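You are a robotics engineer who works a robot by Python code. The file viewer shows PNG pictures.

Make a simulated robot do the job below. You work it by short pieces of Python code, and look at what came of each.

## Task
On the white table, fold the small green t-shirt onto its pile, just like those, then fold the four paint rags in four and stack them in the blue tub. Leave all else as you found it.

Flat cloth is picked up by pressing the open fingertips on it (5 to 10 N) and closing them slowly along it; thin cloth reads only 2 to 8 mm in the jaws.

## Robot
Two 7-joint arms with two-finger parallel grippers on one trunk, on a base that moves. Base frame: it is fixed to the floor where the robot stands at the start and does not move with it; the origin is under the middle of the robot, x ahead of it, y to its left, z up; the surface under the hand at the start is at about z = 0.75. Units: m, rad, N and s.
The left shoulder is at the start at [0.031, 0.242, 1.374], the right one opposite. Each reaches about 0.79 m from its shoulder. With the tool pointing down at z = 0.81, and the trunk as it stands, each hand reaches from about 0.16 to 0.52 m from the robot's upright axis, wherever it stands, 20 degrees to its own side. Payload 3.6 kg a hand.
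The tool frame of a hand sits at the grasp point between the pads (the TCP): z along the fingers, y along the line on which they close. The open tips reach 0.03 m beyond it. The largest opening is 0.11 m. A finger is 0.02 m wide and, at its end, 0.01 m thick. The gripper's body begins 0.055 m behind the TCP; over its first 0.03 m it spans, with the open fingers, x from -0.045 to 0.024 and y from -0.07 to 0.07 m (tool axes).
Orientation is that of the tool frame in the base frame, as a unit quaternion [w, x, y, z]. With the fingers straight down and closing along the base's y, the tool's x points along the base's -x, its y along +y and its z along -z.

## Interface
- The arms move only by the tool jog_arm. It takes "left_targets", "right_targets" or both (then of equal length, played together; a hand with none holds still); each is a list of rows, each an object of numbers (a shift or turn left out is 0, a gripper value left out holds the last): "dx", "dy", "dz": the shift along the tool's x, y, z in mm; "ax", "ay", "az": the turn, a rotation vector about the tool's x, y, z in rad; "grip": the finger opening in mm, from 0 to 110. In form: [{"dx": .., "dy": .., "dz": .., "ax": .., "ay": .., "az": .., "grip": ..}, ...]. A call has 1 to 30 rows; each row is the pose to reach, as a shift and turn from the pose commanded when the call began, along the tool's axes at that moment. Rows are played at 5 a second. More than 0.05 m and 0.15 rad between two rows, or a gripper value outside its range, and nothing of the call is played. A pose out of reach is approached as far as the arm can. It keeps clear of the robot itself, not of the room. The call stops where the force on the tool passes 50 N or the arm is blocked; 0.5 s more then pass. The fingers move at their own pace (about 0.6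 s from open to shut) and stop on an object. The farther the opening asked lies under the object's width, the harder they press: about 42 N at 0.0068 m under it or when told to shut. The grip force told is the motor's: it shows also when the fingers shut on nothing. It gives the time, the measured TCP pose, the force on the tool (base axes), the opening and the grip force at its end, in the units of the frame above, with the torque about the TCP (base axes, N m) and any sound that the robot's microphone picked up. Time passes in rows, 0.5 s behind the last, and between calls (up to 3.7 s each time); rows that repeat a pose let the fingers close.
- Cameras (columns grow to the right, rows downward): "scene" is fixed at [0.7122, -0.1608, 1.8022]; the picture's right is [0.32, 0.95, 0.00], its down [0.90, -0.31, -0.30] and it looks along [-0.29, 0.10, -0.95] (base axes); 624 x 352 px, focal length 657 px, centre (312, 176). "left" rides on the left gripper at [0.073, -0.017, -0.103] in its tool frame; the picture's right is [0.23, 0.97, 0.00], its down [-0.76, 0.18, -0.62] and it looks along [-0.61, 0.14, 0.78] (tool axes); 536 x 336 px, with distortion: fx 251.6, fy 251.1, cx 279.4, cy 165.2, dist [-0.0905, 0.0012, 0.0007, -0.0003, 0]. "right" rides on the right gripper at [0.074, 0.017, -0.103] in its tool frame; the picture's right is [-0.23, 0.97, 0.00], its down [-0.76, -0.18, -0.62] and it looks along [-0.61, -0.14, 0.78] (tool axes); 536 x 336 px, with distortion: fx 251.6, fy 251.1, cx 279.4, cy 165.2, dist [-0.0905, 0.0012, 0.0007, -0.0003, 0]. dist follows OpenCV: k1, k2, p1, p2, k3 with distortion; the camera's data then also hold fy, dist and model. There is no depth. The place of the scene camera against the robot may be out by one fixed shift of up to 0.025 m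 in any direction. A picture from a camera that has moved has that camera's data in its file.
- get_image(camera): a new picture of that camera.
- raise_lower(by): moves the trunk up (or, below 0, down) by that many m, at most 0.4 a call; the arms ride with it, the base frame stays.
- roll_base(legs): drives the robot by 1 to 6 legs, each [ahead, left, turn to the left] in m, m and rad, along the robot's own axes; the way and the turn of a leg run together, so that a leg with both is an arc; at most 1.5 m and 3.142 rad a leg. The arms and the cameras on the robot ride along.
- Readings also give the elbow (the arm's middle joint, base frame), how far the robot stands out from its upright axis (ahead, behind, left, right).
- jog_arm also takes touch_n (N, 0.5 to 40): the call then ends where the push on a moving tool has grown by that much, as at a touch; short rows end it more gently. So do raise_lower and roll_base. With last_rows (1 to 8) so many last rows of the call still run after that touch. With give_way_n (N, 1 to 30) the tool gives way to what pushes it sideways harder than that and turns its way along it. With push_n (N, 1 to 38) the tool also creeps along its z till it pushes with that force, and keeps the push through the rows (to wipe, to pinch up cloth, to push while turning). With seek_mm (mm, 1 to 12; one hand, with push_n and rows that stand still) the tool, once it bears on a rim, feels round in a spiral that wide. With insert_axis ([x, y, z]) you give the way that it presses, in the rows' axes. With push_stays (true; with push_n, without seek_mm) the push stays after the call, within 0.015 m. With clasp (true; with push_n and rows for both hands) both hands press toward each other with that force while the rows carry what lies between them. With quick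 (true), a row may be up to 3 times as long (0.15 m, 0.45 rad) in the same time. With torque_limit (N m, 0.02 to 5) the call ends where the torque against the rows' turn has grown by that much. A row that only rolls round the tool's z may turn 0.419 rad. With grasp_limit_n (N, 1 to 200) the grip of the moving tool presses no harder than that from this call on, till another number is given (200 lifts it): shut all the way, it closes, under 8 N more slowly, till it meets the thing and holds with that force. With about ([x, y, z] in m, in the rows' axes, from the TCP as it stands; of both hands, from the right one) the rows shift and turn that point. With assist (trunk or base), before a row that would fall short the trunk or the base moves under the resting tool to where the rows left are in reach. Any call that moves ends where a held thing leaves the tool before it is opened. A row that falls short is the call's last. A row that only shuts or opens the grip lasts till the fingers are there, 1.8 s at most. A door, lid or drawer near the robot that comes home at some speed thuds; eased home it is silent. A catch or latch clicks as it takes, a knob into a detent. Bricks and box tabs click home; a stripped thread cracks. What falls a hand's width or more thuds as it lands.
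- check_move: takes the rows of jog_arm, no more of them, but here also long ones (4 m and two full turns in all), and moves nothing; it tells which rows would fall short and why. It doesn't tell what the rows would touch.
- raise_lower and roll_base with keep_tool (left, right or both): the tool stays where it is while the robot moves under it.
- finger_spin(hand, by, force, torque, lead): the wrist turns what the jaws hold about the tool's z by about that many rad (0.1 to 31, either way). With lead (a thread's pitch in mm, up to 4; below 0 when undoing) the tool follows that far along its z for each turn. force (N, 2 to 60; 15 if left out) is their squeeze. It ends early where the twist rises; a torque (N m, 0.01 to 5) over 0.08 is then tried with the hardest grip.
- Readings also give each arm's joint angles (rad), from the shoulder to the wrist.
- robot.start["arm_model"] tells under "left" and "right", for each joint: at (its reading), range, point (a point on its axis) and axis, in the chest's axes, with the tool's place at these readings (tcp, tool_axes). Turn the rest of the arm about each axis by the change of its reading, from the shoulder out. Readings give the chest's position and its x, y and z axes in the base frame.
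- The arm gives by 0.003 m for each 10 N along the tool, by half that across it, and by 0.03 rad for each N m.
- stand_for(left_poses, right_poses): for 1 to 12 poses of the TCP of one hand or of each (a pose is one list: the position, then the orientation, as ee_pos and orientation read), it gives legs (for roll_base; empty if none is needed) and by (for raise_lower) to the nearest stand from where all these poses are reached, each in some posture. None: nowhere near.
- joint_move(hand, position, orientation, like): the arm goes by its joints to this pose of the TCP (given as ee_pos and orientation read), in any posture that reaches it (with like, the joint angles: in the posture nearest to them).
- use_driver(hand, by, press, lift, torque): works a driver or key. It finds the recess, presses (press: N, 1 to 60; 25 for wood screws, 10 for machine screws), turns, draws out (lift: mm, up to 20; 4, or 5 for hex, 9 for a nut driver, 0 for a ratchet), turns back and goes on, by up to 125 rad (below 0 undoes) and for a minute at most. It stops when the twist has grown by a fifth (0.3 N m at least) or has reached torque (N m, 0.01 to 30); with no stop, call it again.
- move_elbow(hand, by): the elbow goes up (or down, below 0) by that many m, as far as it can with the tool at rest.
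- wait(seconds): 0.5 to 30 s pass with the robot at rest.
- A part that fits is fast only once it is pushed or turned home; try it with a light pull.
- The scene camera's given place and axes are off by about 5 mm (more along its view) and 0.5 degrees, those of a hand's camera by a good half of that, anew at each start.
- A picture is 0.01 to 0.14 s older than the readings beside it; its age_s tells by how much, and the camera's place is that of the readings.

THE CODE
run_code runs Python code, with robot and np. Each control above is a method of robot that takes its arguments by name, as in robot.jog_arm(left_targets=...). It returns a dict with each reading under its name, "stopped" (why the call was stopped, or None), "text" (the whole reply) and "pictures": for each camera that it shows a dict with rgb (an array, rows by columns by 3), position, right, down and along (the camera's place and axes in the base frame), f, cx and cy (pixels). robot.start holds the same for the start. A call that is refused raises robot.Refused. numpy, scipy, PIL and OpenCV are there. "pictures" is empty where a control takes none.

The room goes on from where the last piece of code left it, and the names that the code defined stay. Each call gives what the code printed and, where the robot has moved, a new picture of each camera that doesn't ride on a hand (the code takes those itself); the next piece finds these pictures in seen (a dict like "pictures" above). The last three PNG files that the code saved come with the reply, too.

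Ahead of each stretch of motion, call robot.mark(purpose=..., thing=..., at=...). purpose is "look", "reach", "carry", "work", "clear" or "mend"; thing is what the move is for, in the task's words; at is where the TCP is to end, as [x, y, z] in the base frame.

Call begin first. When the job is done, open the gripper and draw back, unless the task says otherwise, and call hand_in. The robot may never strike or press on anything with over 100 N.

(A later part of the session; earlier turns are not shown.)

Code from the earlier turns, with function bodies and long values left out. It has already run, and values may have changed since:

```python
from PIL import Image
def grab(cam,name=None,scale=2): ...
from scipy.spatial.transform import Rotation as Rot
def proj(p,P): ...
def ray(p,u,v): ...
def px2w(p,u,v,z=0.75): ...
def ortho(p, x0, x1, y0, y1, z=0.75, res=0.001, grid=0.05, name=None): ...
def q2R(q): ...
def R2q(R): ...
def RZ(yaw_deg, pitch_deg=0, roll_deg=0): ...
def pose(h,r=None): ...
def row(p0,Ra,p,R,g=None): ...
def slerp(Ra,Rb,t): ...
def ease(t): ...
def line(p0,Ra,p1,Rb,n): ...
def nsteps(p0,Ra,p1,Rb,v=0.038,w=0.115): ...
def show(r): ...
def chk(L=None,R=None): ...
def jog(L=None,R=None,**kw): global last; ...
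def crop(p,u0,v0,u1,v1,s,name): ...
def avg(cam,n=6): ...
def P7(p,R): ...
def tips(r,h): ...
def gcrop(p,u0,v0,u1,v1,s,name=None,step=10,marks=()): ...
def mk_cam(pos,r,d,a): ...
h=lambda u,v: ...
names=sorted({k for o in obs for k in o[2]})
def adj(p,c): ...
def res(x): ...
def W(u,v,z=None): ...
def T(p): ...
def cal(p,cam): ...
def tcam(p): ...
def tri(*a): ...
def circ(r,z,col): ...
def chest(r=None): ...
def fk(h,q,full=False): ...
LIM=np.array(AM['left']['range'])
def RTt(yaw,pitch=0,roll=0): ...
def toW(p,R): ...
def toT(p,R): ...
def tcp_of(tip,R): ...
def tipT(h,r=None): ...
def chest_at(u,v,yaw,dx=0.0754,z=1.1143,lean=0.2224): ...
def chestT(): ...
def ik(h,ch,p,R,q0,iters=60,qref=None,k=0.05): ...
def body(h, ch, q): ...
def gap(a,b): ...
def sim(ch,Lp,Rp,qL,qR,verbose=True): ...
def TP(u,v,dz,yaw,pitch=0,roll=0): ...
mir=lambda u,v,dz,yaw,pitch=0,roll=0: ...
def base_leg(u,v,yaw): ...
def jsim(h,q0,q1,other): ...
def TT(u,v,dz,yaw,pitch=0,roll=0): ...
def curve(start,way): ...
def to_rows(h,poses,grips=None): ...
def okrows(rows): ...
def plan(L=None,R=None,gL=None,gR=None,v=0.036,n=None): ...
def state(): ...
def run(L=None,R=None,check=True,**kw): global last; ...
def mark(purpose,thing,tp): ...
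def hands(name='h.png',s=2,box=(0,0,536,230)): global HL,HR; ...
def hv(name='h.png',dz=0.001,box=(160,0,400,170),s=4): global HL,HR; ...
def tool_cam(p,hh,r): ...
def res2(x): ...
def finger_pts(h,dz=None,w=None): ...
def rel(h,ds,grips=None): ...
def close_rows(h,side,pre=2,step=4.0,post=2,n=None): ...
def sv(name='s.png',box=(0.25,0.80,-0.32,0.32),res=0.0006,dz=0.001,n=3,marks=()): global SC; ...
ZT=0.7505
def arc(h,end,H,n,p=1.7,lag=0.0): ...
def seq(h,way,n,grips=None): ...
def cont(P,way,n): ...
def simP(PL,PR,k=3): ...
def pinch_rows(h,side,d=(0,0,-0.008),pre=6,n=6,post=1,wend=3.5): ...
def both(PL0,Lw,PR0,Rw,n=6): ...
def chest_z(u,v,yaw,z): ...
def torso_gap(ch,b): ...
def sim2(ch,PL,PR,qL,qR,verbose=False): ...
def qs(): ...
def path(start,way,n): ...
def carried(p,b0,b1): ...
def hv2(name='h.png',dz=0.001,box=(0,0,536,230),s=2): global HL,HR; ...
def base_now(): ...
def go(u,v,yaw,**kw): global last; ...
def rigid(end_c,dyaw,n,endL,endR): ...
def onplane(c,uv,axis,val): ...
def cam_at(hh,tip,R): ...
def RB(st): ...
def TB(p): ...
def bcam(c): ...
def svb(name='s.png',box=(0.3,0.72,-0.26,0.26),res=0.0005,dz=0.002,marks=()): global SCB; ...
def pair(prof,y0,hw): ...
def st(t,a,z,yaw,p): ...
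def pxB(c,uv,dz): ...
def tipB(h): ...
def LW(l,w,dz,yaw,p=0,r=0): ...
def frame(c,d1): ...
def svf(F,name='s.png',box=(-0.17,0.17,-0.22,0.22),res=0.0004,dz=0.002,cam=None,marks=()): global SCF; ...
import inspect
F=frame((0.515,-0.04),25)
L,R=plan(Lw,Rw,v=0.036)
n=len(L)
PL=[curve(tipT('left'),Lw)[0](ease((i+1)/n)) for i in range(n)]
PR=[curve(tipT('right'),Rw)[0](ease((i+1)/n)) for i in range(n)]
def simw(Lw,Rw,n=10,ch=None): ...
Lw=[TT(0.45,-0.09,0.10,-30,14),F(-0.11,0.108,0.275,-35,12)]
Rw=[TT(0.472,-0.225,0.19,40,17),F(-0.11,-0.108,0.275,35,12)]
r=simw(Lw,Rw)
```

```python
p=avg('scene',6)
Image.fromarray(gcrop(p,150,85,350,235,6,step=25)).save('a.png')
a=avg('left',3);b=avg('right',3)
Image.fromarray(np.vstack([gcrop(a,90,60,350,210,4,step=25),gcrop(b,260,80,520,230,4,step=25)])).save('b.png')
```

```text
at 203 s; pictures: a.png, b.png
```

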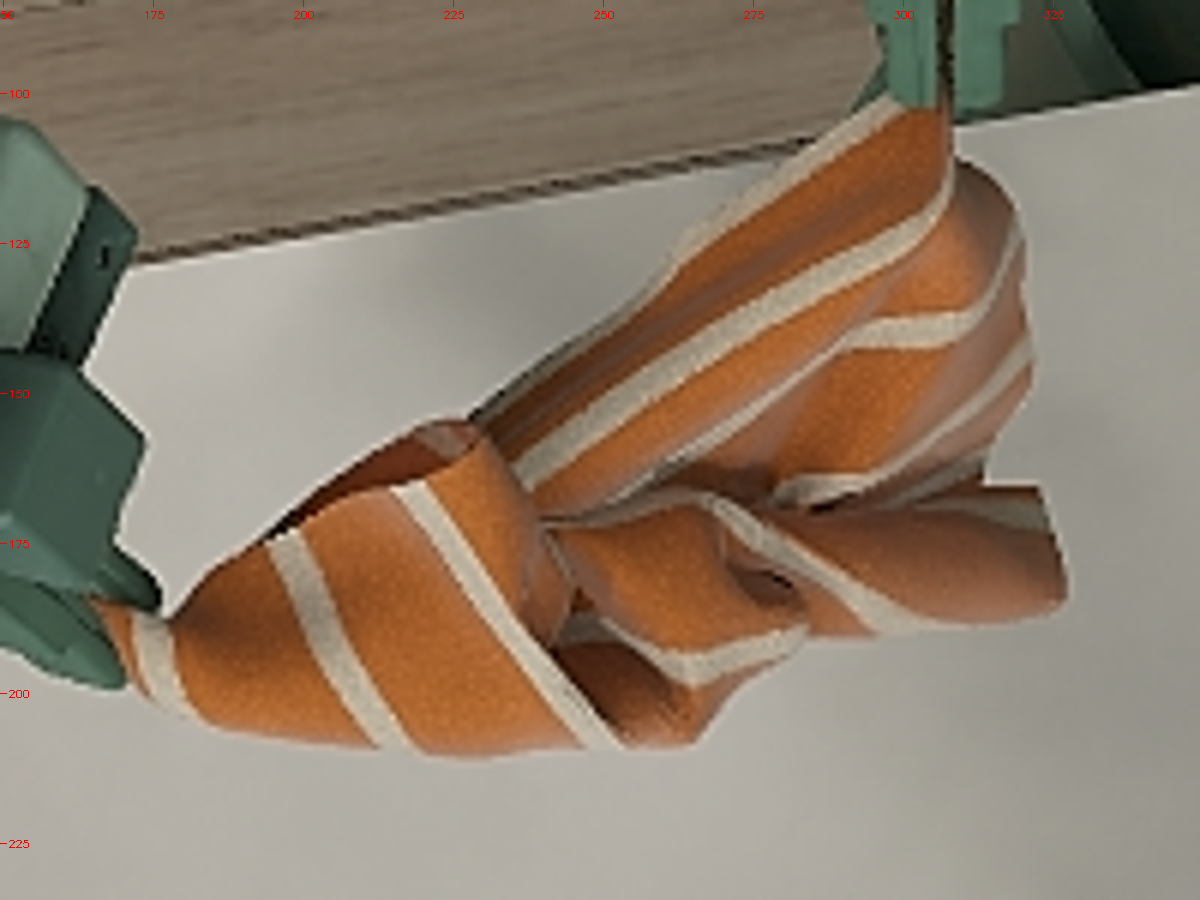

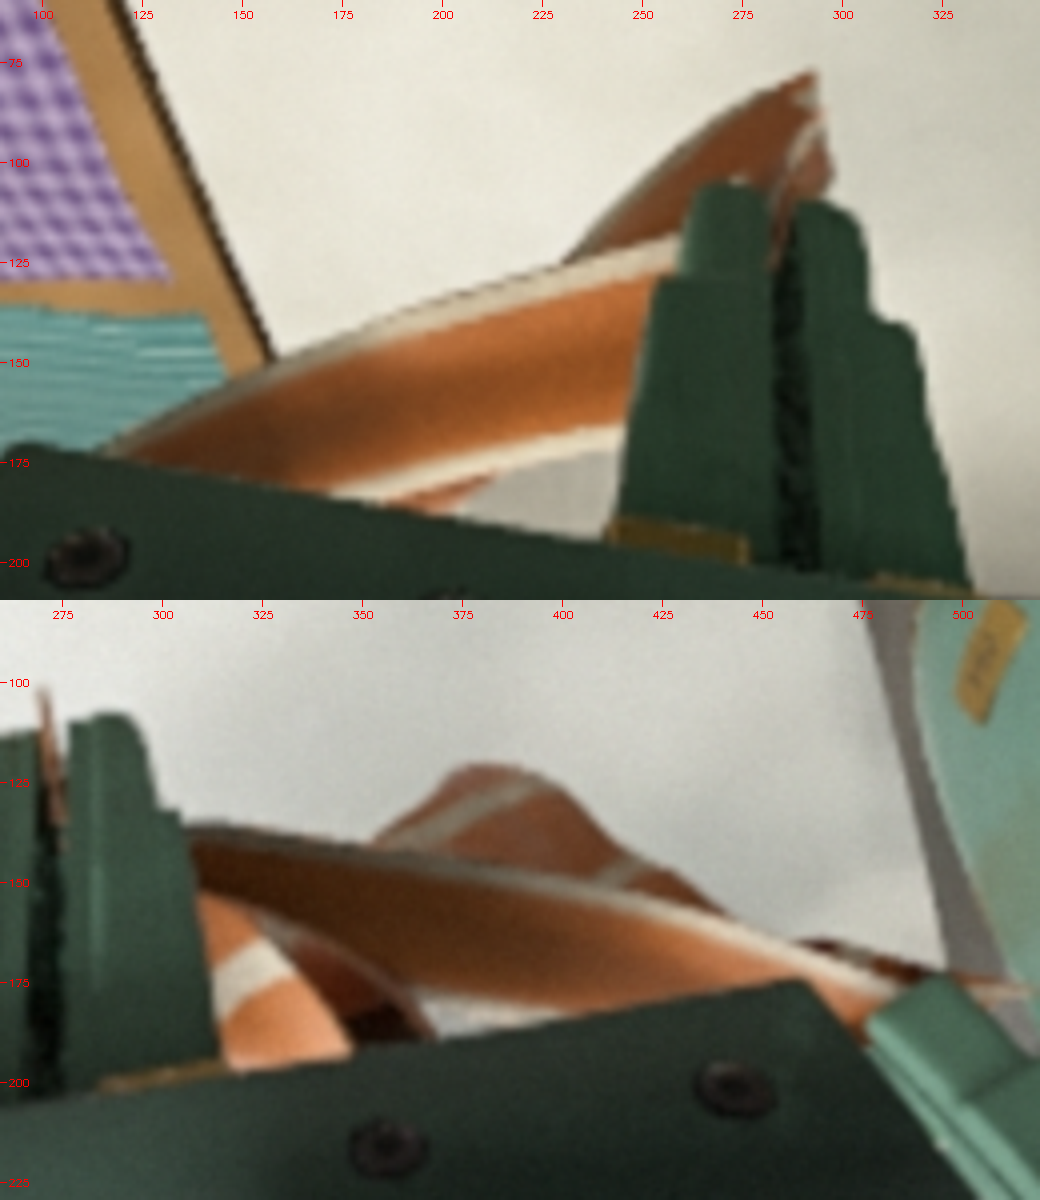

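```python
print(LIM)
prof=[(-0.112,0.238,10),(-0.07,0.21,10),(0.0,0.165,10),(0.05,0.12,10),(0.0,0.10,10),(-0.07,0.05,10),(-0.10,0.02,10)]
for yw,pp,rr in[(-80,0,20),(-100,0,20),(-100,-15,25),(-120,-15,20),(-135,-20,10),(-90,-20,35),(-70,-20,45)]:
    Rw=[F(-0.11,-0.095,0.275,-20,5,10),F(-0.11,-0.085,0.275,yw,pp,rr)]
    PR=path(tipT('right'),Rw,16);PL=[tipT('left')]*16
    r1=sim2(chestT(),PL,PR,*qs())
    PL2=path(PL[-1],[F(s,0.108,z,-35,p) for s,z,p in prof],16);PR2=path(PR[-1],[F(s,-0.085,z,yw,pp,rr) for s,z,p in prof],16)
    r2=sim2(chestT(),PL2,PR2,r1[1],r1[2])
    print(yw,pp,rr,r1[0],r1[2].round(2),'\n    ',r2[0],r2[2].round(2))
```

```text
[[-1.15192  2.96706]
 [-0.40143  2.56563]
 [-2.56563  2.56563]
 [ 0.03491  2.51327]
 [-2.86234  2.86234]
 [-2.86234  2.86234]
 [-3.00197  3.00197]]
-80 0 20 {'e': 0.0, 'gap': 0.053, 'vmax': 0.478, 'tg': 0.034, 'zmin': 1.051, 'lim': 0.263, 'umax': 0.543} [ 2.22  1.05 -1.69  1.99  2.39 -1.64  1.97] 
     {'e': 0.0, 'gap': 0.05, 'vmax': 0.478, 'tg': 0.033, 'zmin': 0.927, 'lim': 0.207, 'umax': 0.645} [ 1.64  1.   -1.83  1.95  1.64 -1.05  1.8 ]
-100 0 20 {'e': 0.0, 'gap': 0.036, 'vmax': 0.478, 'tg': 0.034, 'zmin': 1.051, 'lim': 0.263, 'umax': 0.543} [ 2.3   1.04 -1.76  2.08  2.27 -1.59  2.38] 
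     {'e': 0.0, 'gap': 0.033, 'vmax': 0.478, 'tg': 0.033, 'zmin': 0.927, 'lim': 0.207, 'umax': 0.645} [ 1.71  0.98 -1.93  2.03  1.43 -1.05  2.35]
-100 -15 25 {'e': 0.0, 'gap': 0.07, 'vmax': 0.478, 'tg': 0.034, 'zmin': 1.051, 'lim': 0.258, 'umax': 0.543} [ 2.16  1.14 -1.66  1.99  2.42 -1.49  2.21] 
     {'e': 0.0, 'gap': 0.067, 'vmax': 0.478, 'tg': 0.033, 'zmin': 0.913, 'lim': 0.207, 'umax': 0.645} [ 1.59  1.07 -1.81  1.91  1.77 -0.87  1.93]
-120 -15 20 {'e': 0.0, 'gap': 0.063, 'vmax': 0.478, 'tg': 0.034, 'zmin': 1.051, 'lim': 0.261, 'umax': 0.543} [ 2.32  1.1  -1.81  2.05  2.32 -1.46  2.63] 
     {'e': 0.0, 'gap': 0.061, 'vmax': 0.478, 'tg': 0.033, 'zmin': 0.92, 'lim': 0.207, 'umax': 0.645} [ 1.76  1.02 -2.02  1.99  1.53 -0.84  2.53]
-135 -20 10 {'e': 0.0, 'gap': 0.073, 'vmax': 0.478, 'tg': 0.034, 'zmin': 1.051, 'lim': 0.254, 'umax': 0.543} [ 2.59  0.99 -2.18  1.97  2.51 -1.35  2.69] 
     {'e': 0.0, 'gap': 0.087, 'vmax': 0.478, 'tg': 0.033, 'zmin': 0.924, 'lim': 0.207, 'umax': 0.645} [ 1.9   0.94 -2.18  1.92  1.77 -0.8   2.63]
-90 -20 35 {'e': 0.0, 'gap': 0.089, 'vmax': 0.478, 'tg': 0.034, 'zmin': 1.051, 'lim': 0.244, 'umax': 0.543} [ 1.81  1.21 -1.32  1.96  2.48 -1.46  1.97] 
     {'e': 0.0, 'gap': 0.087, 'vmax': 0.478, 'tg': 0.033, 'zmin': 0.89, 'lim': 0.207, 'umax': 0.645} [ 1.24  1.11 -1.43  1.82  2.02 -0.89  1.48]
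-70 -20 45 {'e': 0.0, 'gap': 0.094, 'vmax': 0.478, 'tg': 0.034, 'zmin': 0.97, 'lim': 0.195, 'umax': 0.543} [ 1.19  1.   -0.56  1.81  2.61 -1.87  1.86] 
     {'e': 0.0, 'gap': 0.106, 'vmax': 0.478, 'tg': 0.033, 'zmin': 0.85, 'lim': 0.207, 'umax': 0.645} [ 0.63  0.78 -0.47  1.61  2.14 -1.62  1.28]
at 203 s; pictures: none, as the robot has not moved
```

```python
Rw=[F(-0.11,-0.096,0.275,-20,0,15),F(-0.11,-0.088,0.275,-105,-20,30)]
mark('mend','orange paint rag',Rw[-1])
run(*plan(None,Rw,v=0.04))
def look3(box=(140,70,360,250),s=5):
    p=avg('scene',4);Image.fromarray(gcrop(p,*box,s,step=25)).save('a.png');hv2(dz=None,box=(0,0,536,260))
look3()
```

```text
t=207.6 stop None []
  left tip [0.3693 0.0097 1.0232] dz 0.2727 F [ 2.9 -6.1  0.1] w 2.6 q [ 2.33 -0.13 -1.55  1.79  2.5  -1.85  2.75] elb [0.5  0.25 1.27]
  right tip [ 0.4525 -0.1645  1.0257] dz 0.2752 F [-3.   6.4  0. ] w 2.6 q [ 1.96  1.22 -1.46  2.04  2.35 -1.41  2.28] elb [ 0.09 -0.33  1.14]
at 208 s; pictures: scene, a.png, h.png
```

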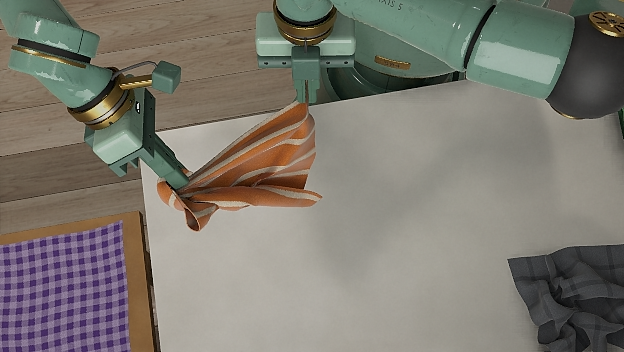

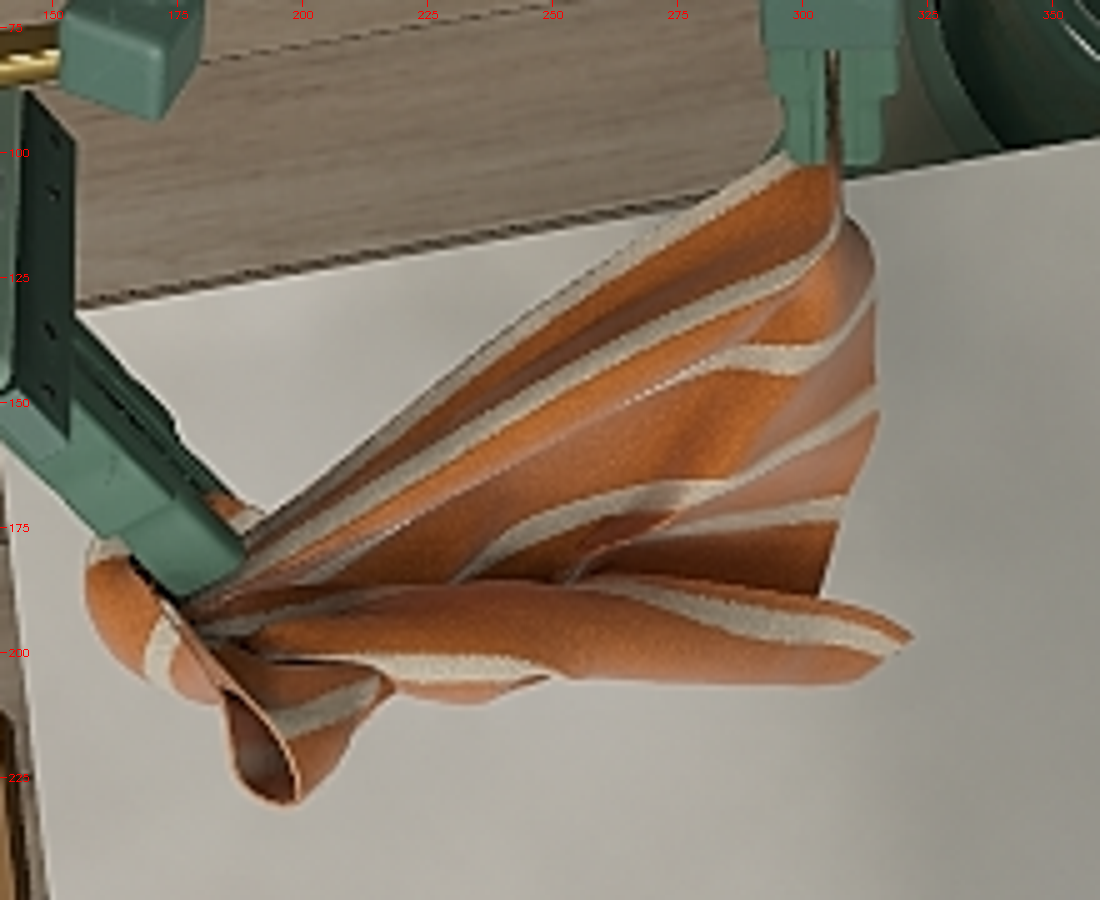

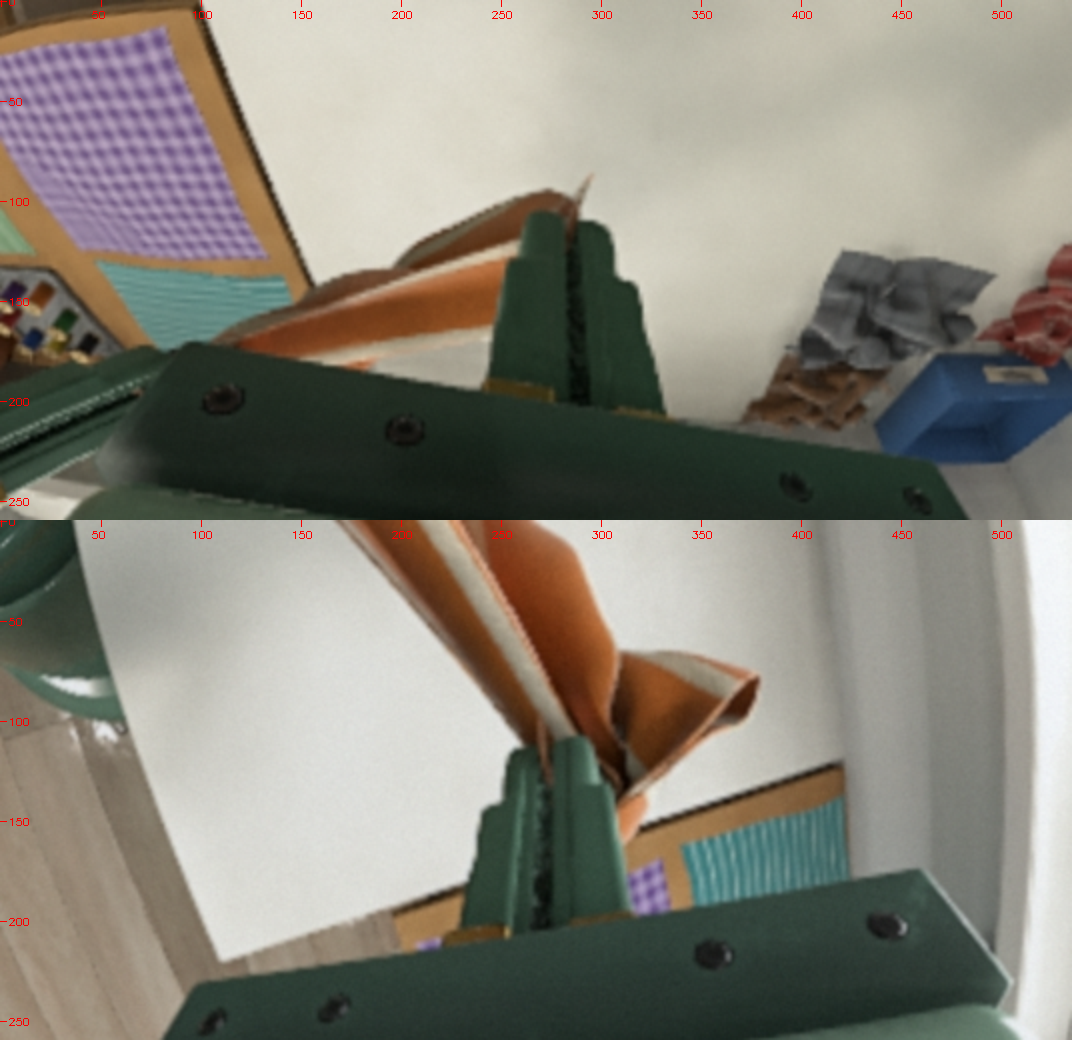

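```python
prof=[(0.0,0.27,12),(0.085,0.235,14),(0.06,0.17,14),(-0.02,0.085,14),(-0.10,0.03,15)]
Lw=[F(s,0.105,z,-35,p) for s,z,p in prof]
Rw=[F(s,-0.082,z,-105,-20,30) for s,z,p in prof]
Rw[-1]=F(-0.10,-0.082,0.022,-105,-20,25)
r=simw(Lw,Rw,16);print(r)
if r[0]['e']<0.002 and r[0]['gap']>0.02:
    mark('mend','orange paint rag',Lw[-1])
    run(*plan(Lw,Rw,v=0.036)); svf(F,box=(-0.2,0.2,-0.22,0.22)); hv2(dz=None,box=(0,0,536,260))
```

```text
({'e': 0.0, 'gap': 0.066, 'vmax': 0.478, 'tg': 0.043, 'zmin': 0.91, 'lim': 0.118, 'umax': 0.648}, [0.192, 0.19, 0.189, 0.187, 0.187, 0.187, 0.187, 0.187, 0.187, 0.187, 0.187, 0.187, 0.187, 0.187, 0.187, 0.187])
t=211.4 stop None []
  left tip [0.3799 0.0134 0.7805] dz 0.0300 F [ 1.8 -3.4 -0.2] w 2.6 q [ 1.7  -0.19 -1.89  1.83  1.76 -1.78  2.91] elb [0.53 0.21 1.07]
  right tip [ 0.461  -0.16    0.7724] dz 0.0219 F [-1.4  3.6  0.1] w 2.6 q [ 1.43  1.09 -1.62  1.9   1.81 -0.91  1.98] elb [ 0.12 -0.33  1.05]
at 211 s; pictures: scene, s.png, h.png
```

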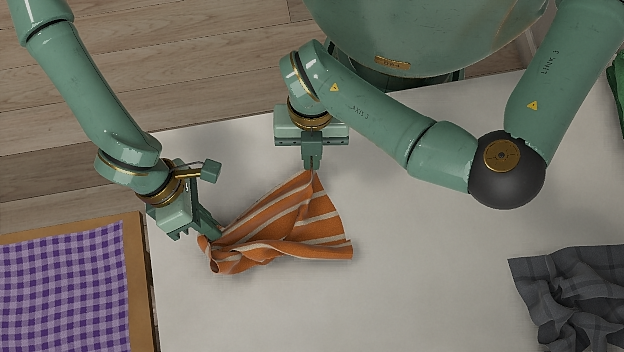

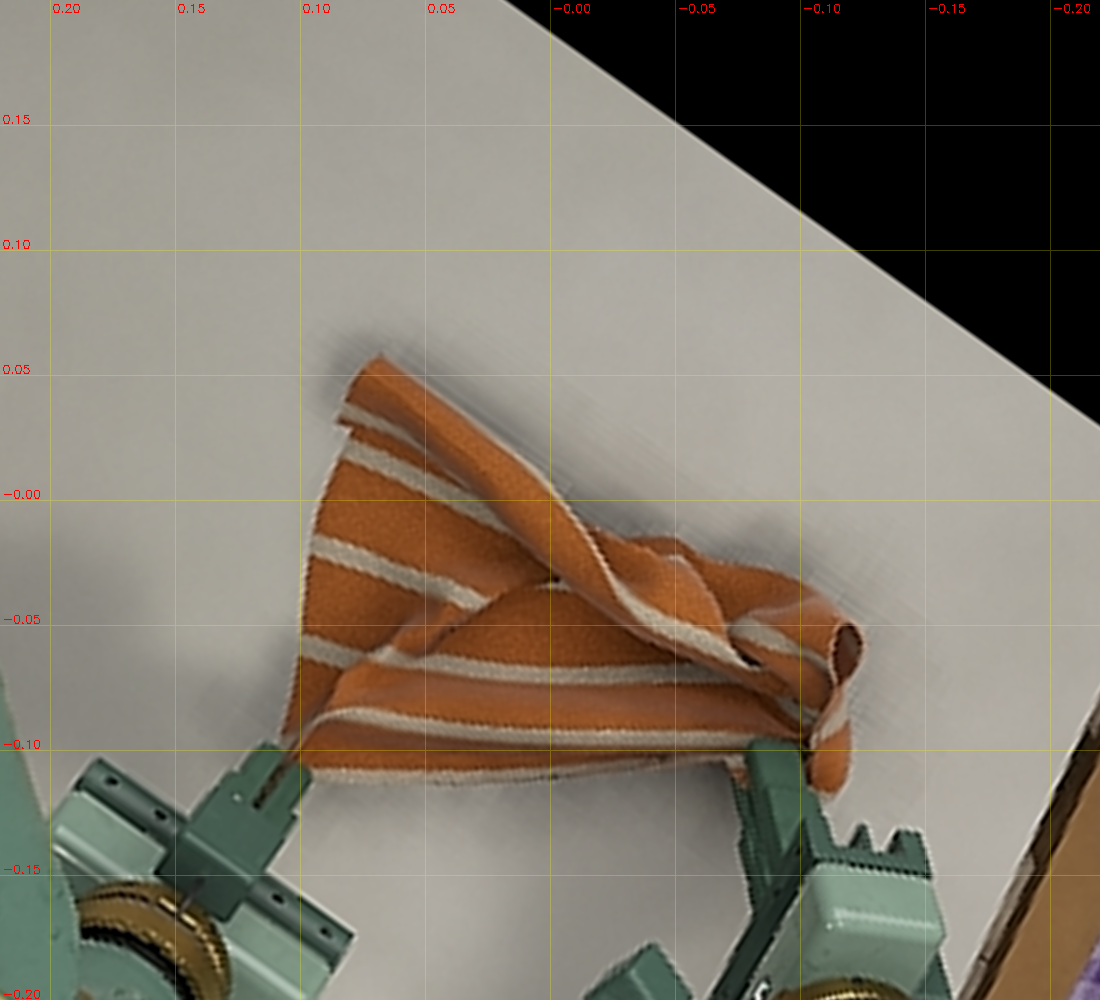

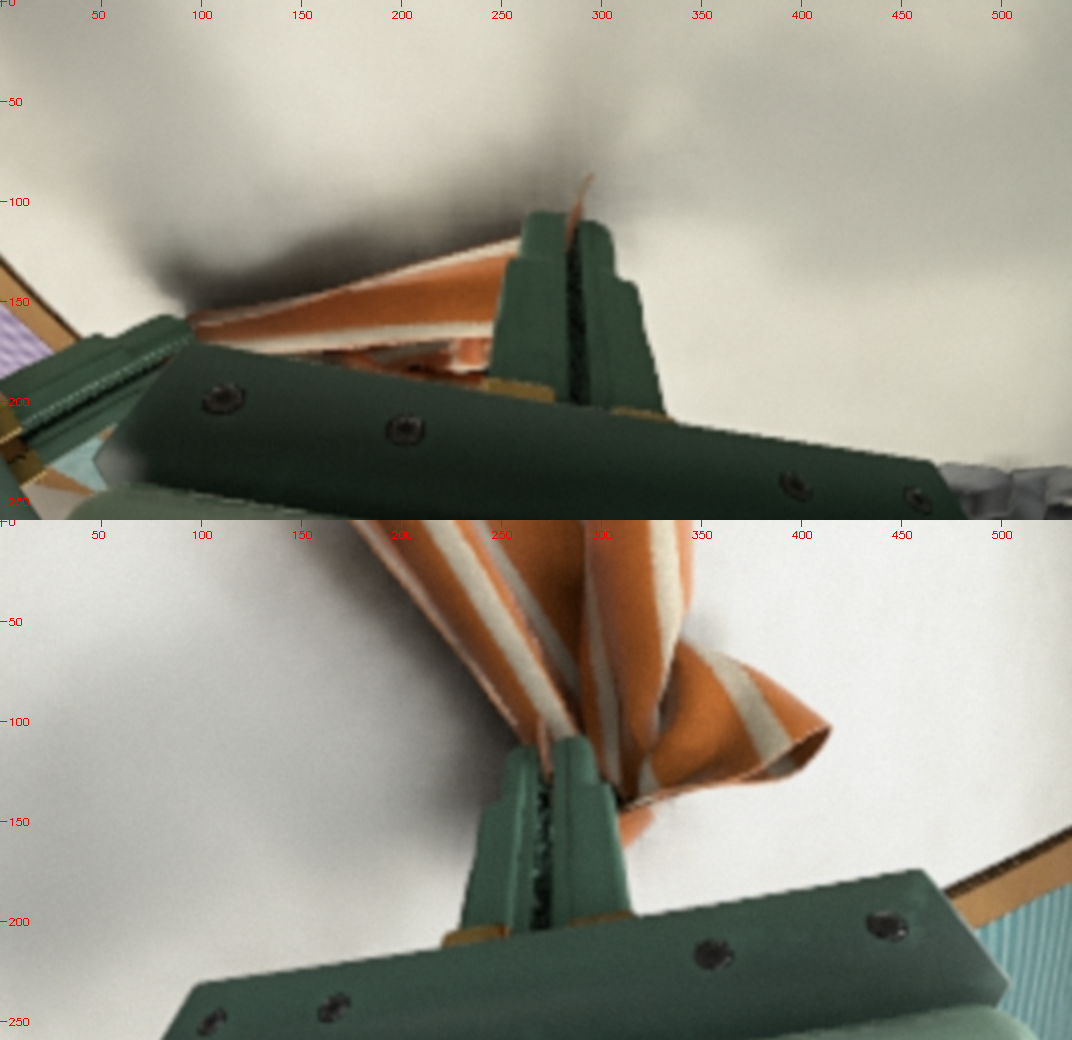

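```python
t,R0=tipT('right')
P=[(t,R0),(t+np.array([0,0,0.004]),R0)]+path((t+np.array([0,0,0.004]),R0),[F(-0.125,-0.10,0.06,-90,-12,18),F(-0.14,-0.135,0.09,0,15,0)],13)
G=[20,30]+[38]*13
print(sim2(chestT(),[tipT('left')]*15,P,*qs())[0])
mark('clear','orange paint rag',P[-1])
run(None,to_rows('right',P,G)); svf(F,box=(-0.2,0.1,-0.22,0.18),res=0.00033); hv2(dz=None,box=(0,0,536,260))
```

```text
{'e': 0.0, 'gap': 0.043, 'vmax': 0.478, 'tg': 0.047, 'zmin': 0.744, 'lim': 0.061, 'umax': 0.586}
Traceback (most recent call last):
  File "code91", line 6, in <module>
    run(None,to_rows('right',P,G)); svf(F,box=(-0.2,0.1,-0.22,0.18),res=0.00033); hv2(dz=None,box=(0,0,536,260))
    ~~~^^^^^^^^^^^^^^^^^^^^^^^^^^^
  File "code17", line 51, in run
    last=robot.jog_arm(**a)
Refused: row 3 steps farther than a row can; nothing moved
at 211 s; pictures: scene
```

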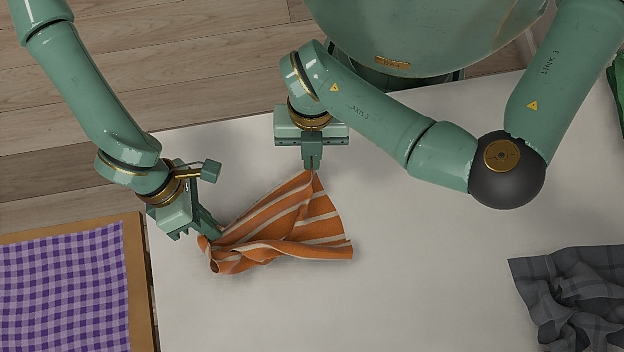

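```python
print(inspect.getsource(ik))
P0=[(t,R0),(t+np.array([0,0,0.004]),R0)]
_,P=both(None,None,P0,[F(-0.125,-0.10,0.06,-85,-12,18),F(-0.14,-0.135,0.09,0,15,0)],12)
print(len(P));print(sim2(chestT(),[tipT('left')]*len(P),P,*qs(),verbose=True)[0])
```

```text
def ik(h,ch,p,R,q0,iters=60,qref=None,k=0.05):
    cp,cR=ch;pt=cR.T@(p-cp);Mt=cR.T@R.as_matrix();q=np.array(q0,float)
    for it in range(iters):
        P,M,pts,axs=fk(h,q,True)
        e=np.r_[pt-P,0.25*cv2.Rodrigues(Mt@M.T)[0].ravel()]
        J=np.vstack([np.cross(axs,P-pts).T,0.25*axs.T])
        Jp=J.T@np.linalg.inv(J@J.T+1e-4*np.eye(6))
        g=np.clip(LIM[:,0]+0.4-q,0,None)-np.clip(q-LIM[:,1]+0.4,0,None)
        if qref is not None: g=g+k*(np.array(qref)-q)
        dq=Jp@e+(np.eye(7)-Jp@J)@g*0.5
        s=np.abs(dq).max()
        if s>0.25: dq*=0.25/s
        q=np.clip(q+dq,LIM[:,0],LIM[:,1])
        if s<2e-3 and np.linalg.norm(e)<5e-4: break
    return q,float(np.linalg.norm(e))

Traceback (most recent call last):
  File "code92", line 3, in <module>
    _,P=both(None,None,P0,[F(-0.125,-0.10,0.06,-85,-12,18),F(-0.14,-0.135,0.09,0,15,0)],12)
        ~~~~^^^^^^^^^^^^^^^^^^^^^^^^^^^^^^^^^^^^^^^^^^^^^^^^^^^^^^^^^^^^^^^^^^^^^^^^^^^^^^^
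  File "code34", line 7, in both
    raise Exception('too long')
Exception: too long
at 211 s; pictures: none, as the robot has not moved
```

```python
import types
used={}
for n,f in list(globals().items()):
    if isinstance(f,types.FunctionType) and f.__globals__ is globals():
        def names(c):
            s=set(c.co_names)
            for k in c.co_consts:
                if isinstance(k,types.CodeType): s|=names(k)
            return s
        for g in names(f.__code__):
            if g in globals() and not callable(globals()[g]) and not isinstance(globals()[g],types.ModuleType): used.setdefault(g,[]).append(n)
for k,v in used.items(): print(k,v)
```

```text
robot ['grab', 'chk', 'jog', 'run', 'mark', 'go']
R0 ['RZ']
last ['pose', 'jog', 'chest', 'base_leg', 'plan', 'state', 'run', 'finger_pts', 'close_rows', 'simP', 'pinch_rows', 'qs', 'base_now', 'go']
D ['mk_cam']
tipw ['res', 'res2']
tipo ['res', 'res2']
obs ['res']
ps1 ['res', 'res2']
ZT ['W', 'TP', 'TT', 'state', 'finger_pts', 'sv', 'RB', 'B', 'A', 'svb', 'pxB', 'svf']
RT ['W', 'T', 'toW', 'toT', 'chestT', 'mark']
CAL ['cal']
sc ['circ']
im ['circ']
AM ['fk']
LIM ['ik', 'sim2']
TH ['base_leg', 'base_now']
ch ['jsim']
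HR ['hands', 'hv', 'hv2']
HL ['hands', 'hv', 'hv2']
nV ['res2']
obs2 ['res2']
tipobs ['res2']
nP ['res2']
TC ['res2', 'cam_at']
SC ['sv']
el ['st', 'LW']
tr ['rigid']
Rr_ ['rigid']
tl ['rigid']
Rl ['rigid']
SBn ['TB', 'bcam']
SCB ['svb']
ew ['LW']
e2 ['frame']
d1 ['frame', 'svf']
e1 ['frame']
c ['frame', 'svf']
SCF ['svf']
at 211 s; pictures: none, as the robot has not moved
```

```python
R0=Rot.from_matrix(np.diag([-1.,1,-1]))
print('check',(F(-0.10,-0.082,0.022,-105,-20,25)[1].inv()*tipT('right')[1]).magnitude(),(F(0,0,0,-35,15)[1].inv()*tipT('left')[1]).magnitude())
tt,Rq=tipT('right')
P0=[(tt,Rq),(tt+np.array([0,0,0.004]),Rq)]
_,P=both(None,None,P0,[F(-0.125,-0.10,0.06,-85,-12,18),F(-0.14,-0.135,0.09,0,15,0)],12)
r=sim2(chestT(),[tipT('left')]*len(P),P,*qs())[0];print(len(P),r)
if r['zmin']>0.85 and r['gap']>0.02:
    mark('clear','orange paint rag',P[-1])
    run(None,to_rows('right',P,[20,30]+[38]*(len(P)-2))); svf(F,box=(-0.2,0.1,-0.22,0.18),res=0.00033); hv2(dz=None,box=(0,0,536,260))
```

```text
check 0.00611462686188238 0.004493282939103643
20 {'e': 0.0, 'gap': 0.076, 'vmax': 0.478, 'tg': 0.07, 'zmin': 0.91, 'lim': 0.098, 'umax': 0.586}
t=216.0 stop None []
  left tip [0.3794 0.0143 0.7803] dz 0.0298 F [ 0.4 -0.1 -0.3] w 2.6 q [ 1.7  -0.19 -1.89  1.83  1.77 -1.78  2.91] elb [0.53 0.21 1.07]
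  right tip [ 0.4457 -0.2233  0.8406] dz 0.0901 F [0.2 0.3 0. ] w 38.4 q [ 1.56  1.12 -1.47  1.95  1.86 -1.48  0.39] elb [ 0.12 -0.33  1.08]
at 216 s; pictures: scene, s.png, h.png
```

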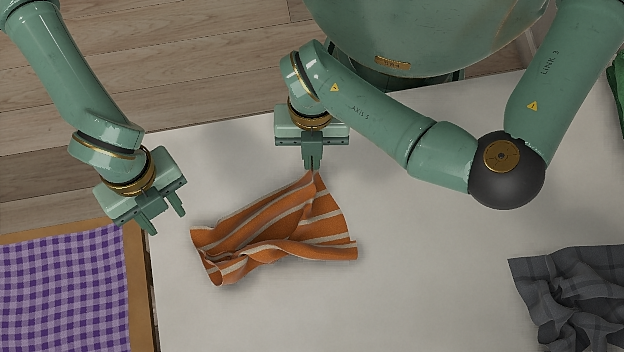

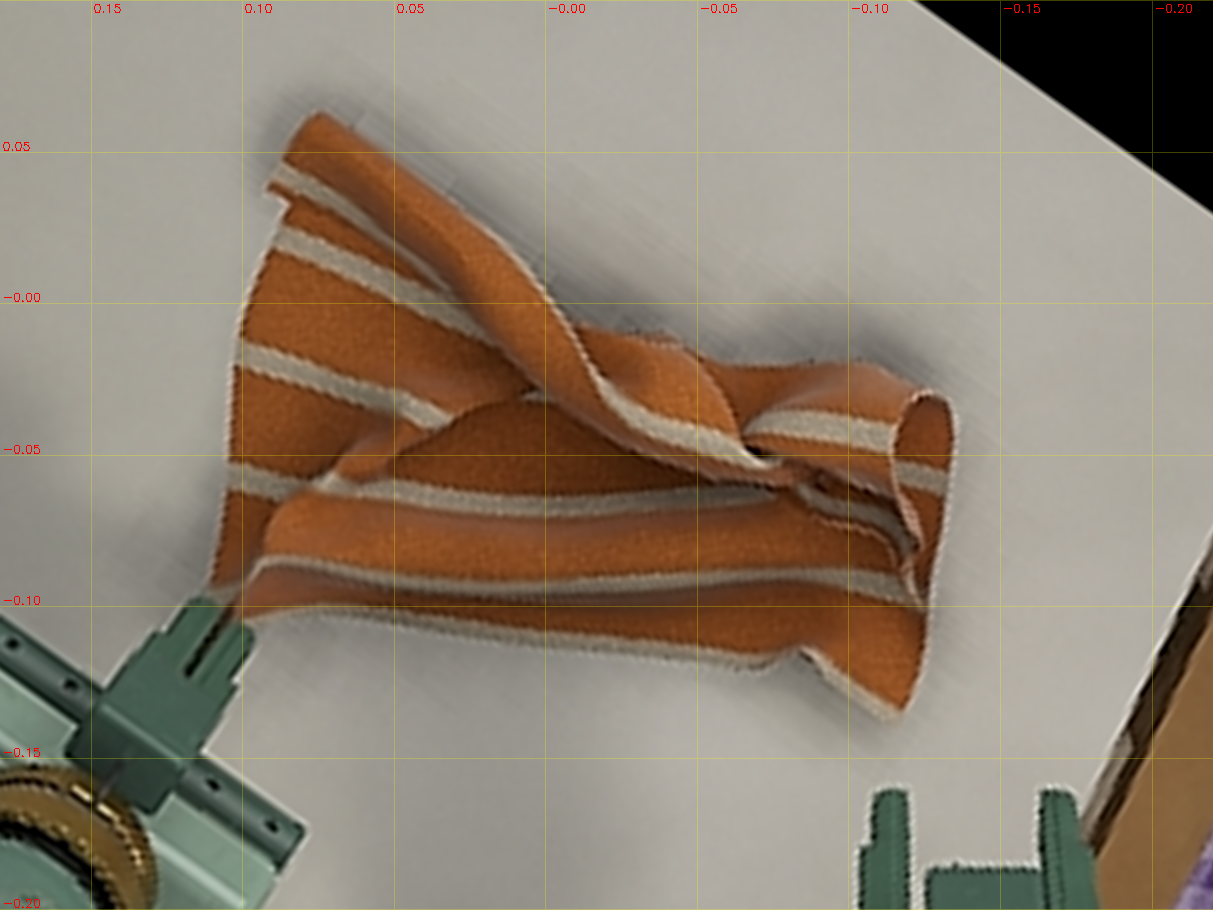

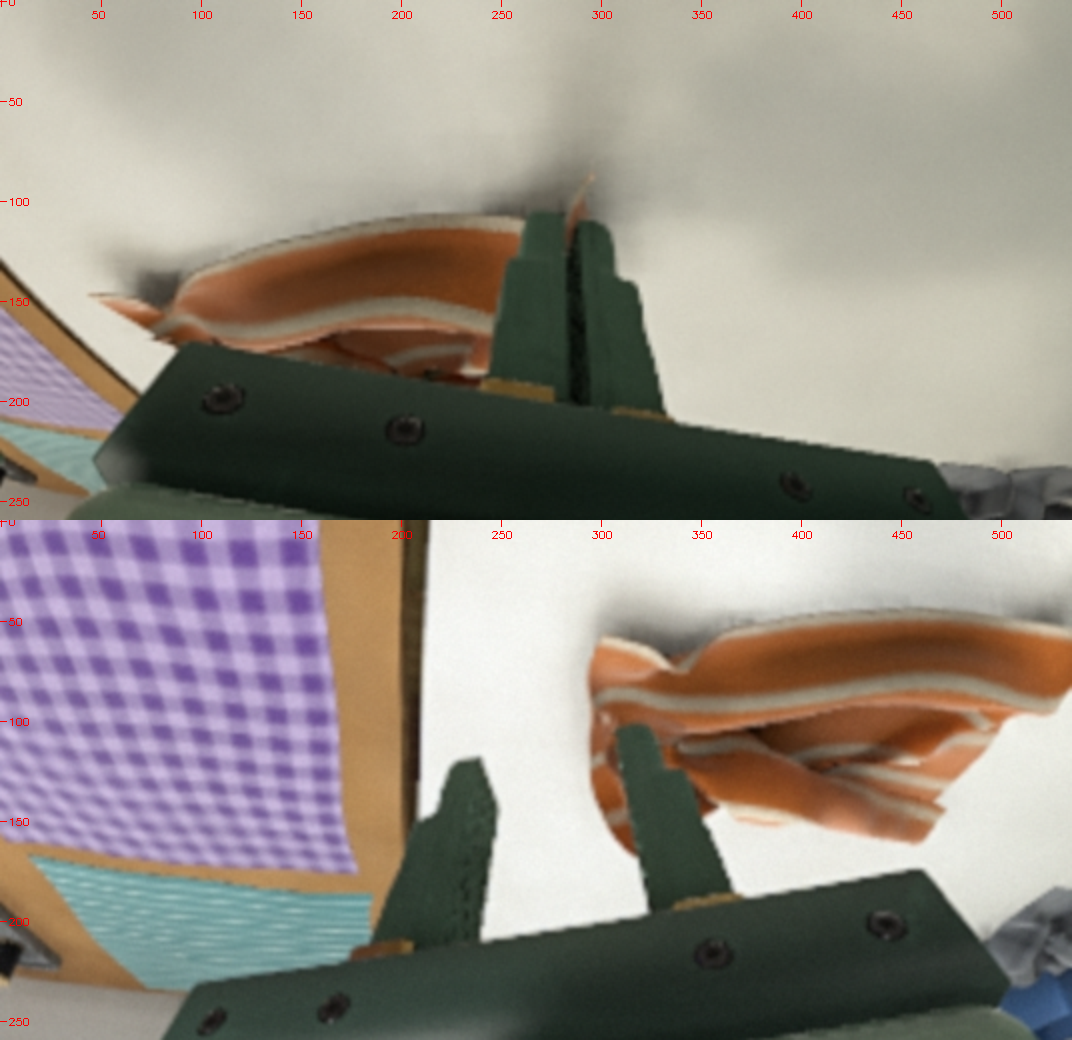

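```python
p=avg('scene',10)
Image.fromarray(gcrop(p,180,215,280,295,11,step=10)).save('a.png')
b=avg('right',8)
Image.fromarray(gcrop(b,280,40,420,175,8,step=10)).save('b.png')
```

```text
at 216 s; pictures: a.png, b.png
```

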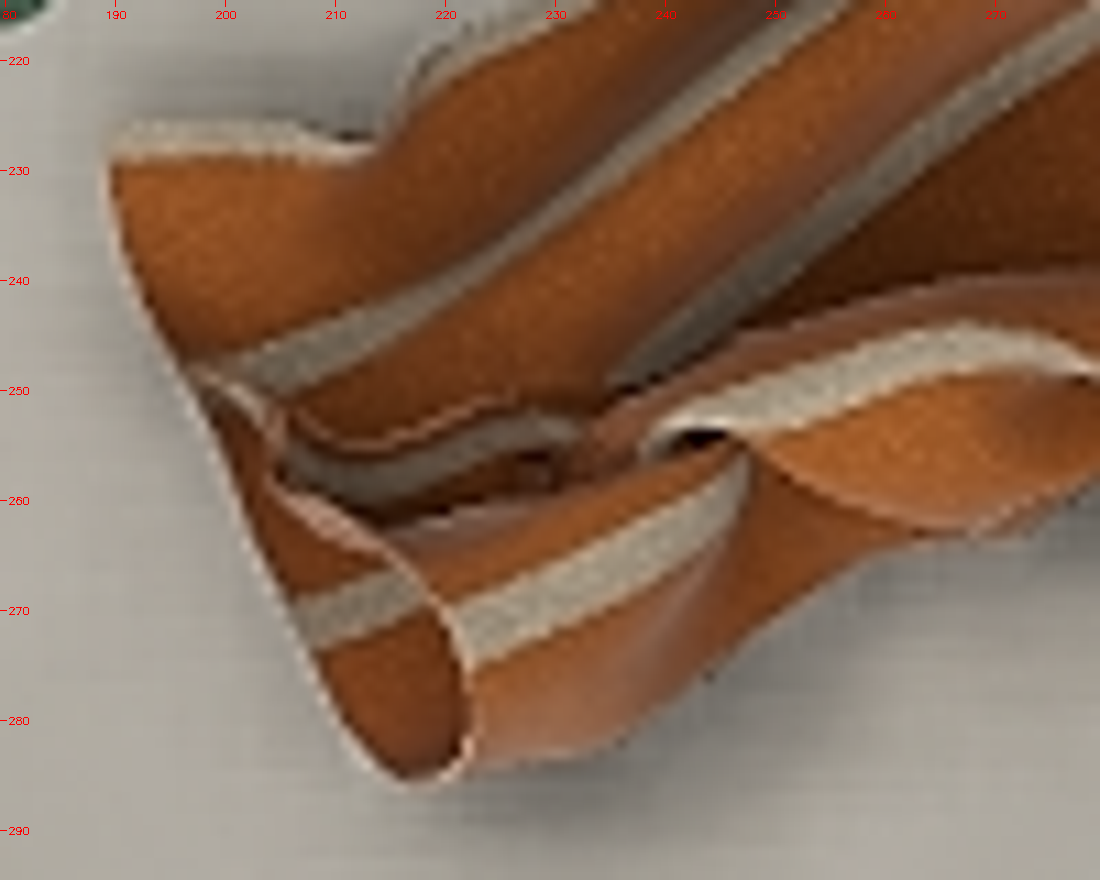

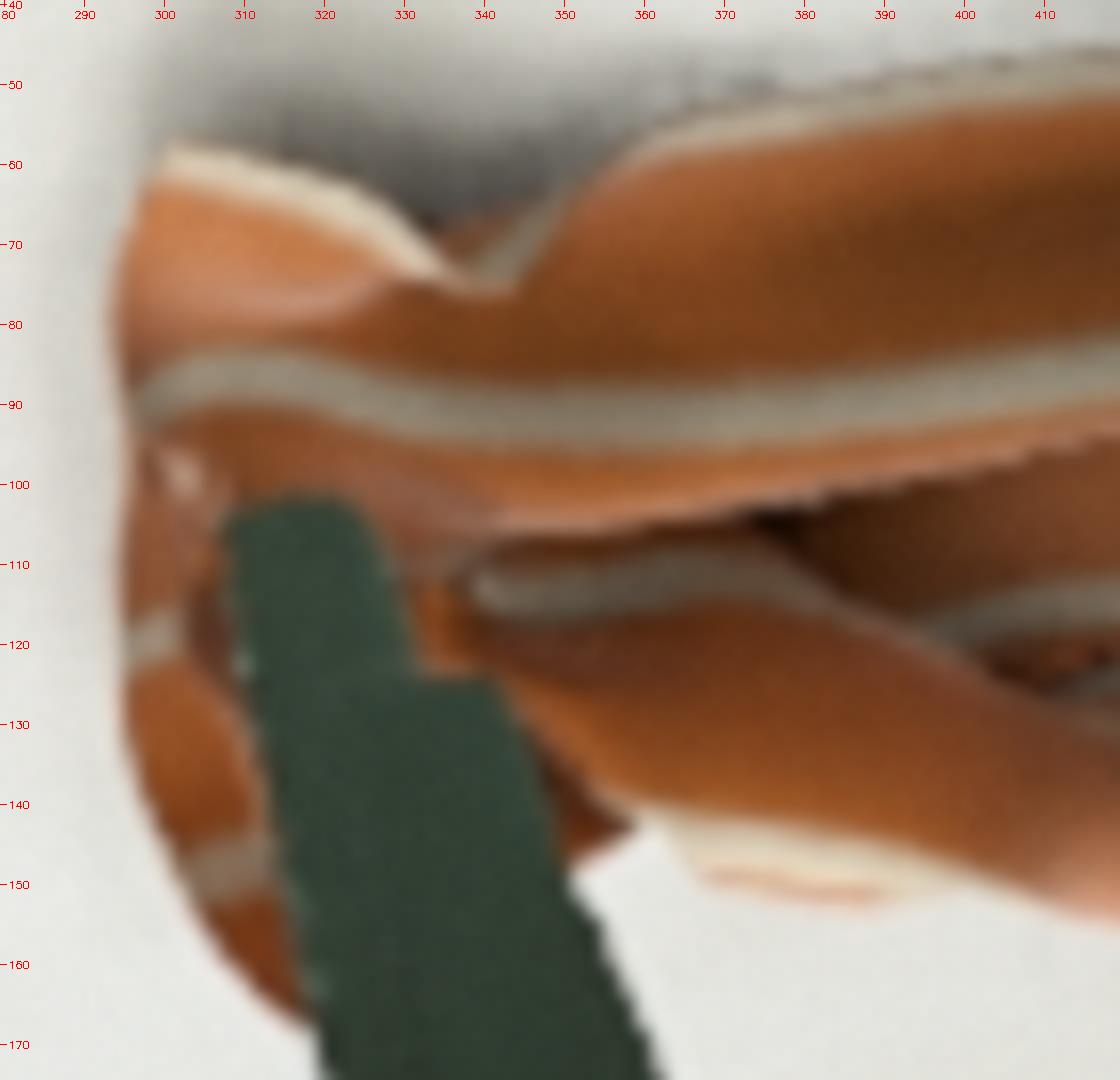

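```python
S=tcam(cal(p,'scene'));Hc=tcam(cal(b,'right'))
for nm,a1,a2 in[('corner',(189.3,226),(300,58)),('arch',(214,228),(338,75)),('stripe2 edge',(197,248),(296,92)),('loop',(216,286),(318,169))]:
    r=tri((S,*a1),(Hc,*a2));X=r[0] if isinstance(r,tuple) else r
    print(nm,r,'F',F.inv(X).round(4),'dz',round(X[2]-ZT,4))
```

```text
corner (array([ 0.44064834, -0.20165782,  0.76461169]), [0.00035496132446823195, 0.00035496132446824653]) F [-0.1357 -0.1151] dz 0.0141
arch (array([ 0.45094984, -0.1635778 ,  0.76173482]), [0.0009432936817310979, 0.000943293681731034]) F [-0.1103 -0.0849] dz 0.0112
stripe2 edge (array([ 0.47738408, -0.19476711,  0.75892393]), [0.00014795026776431833, 0.00014795026776436845]) F [-0.0995 -0.1244] dz 0.0084
loop (array([ 0.5465484 , -0.16254327,  0.79539724]), [0.006872816558831069, 0.006872816558831111]) F [-0.0232 -0.1244] dz 0.0449
at 216 s; pictures: none, as the robot has not moved
```

```python
Rw=[F(-0.122,-0.10,0.04,2,5),F(-0.115,-0.093,0.018,3,2)]
mark('reach','orange paint rag',Rw[-1])
run(*plan(None,Rw,gR=36,v=0.03)); hv2(dz=0.002,box=(160,20,420,200),s=3); svf(F,box=(-0.2,0.0,-0.2,0.0),res=0.00025)
```

```text
t=217.0 stop None []
  left tip [0.3792 0.0141 0.7805] dz 0.0300 F [ 0.2 -0.1 -0.2] w 2.6 q [ 1.7  -0.19 -1.89  1.83  1.77 -1.78  2.91] elb [0.53 0.21 1.07]
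  right tip [ 0.4499 -0.1718  0.769 ] dz 0.0185 F [ 0.  -0.2  0.1] w 35.5 q [ 1.51  0.86 -1.6   1.85  1.8  -1.62  0.59] elb [ 0.19 -0.31  1.05]
at 217 s; pictures: scene, h.png, s.png
```

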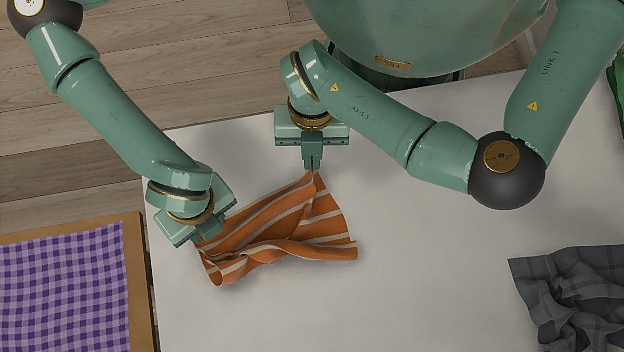

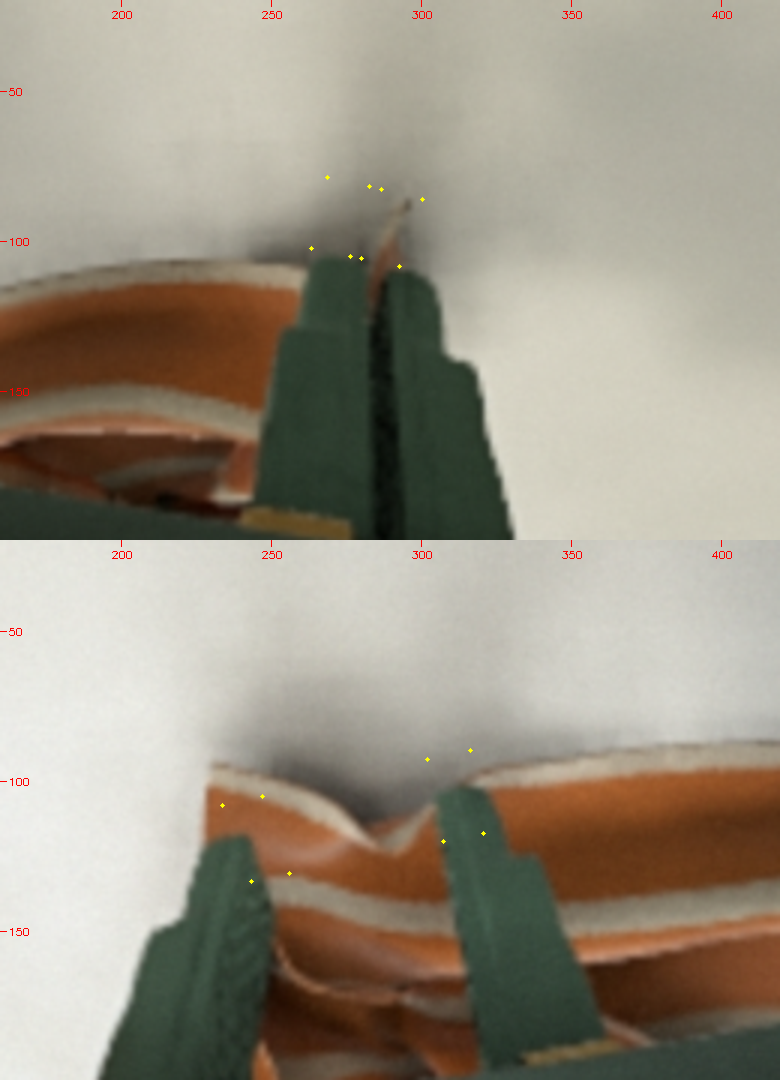

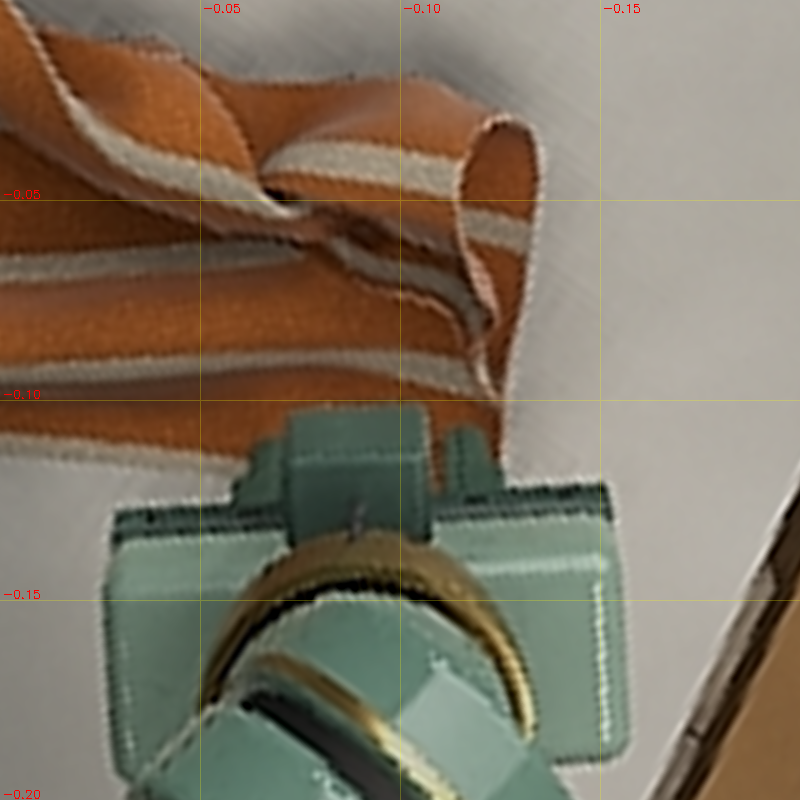

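```python
b2=avg('right',10)
Image.fromarray(gcrop(b2,215,80,345,205,9,step=10)).save('b.png')
a2=avg('left',10)
Image.fromarray(gcrop(a2,30,100,190,200,7,step=10)).save('a.png')
```

```text
at 217 s; pictures: b.png, a.png
```

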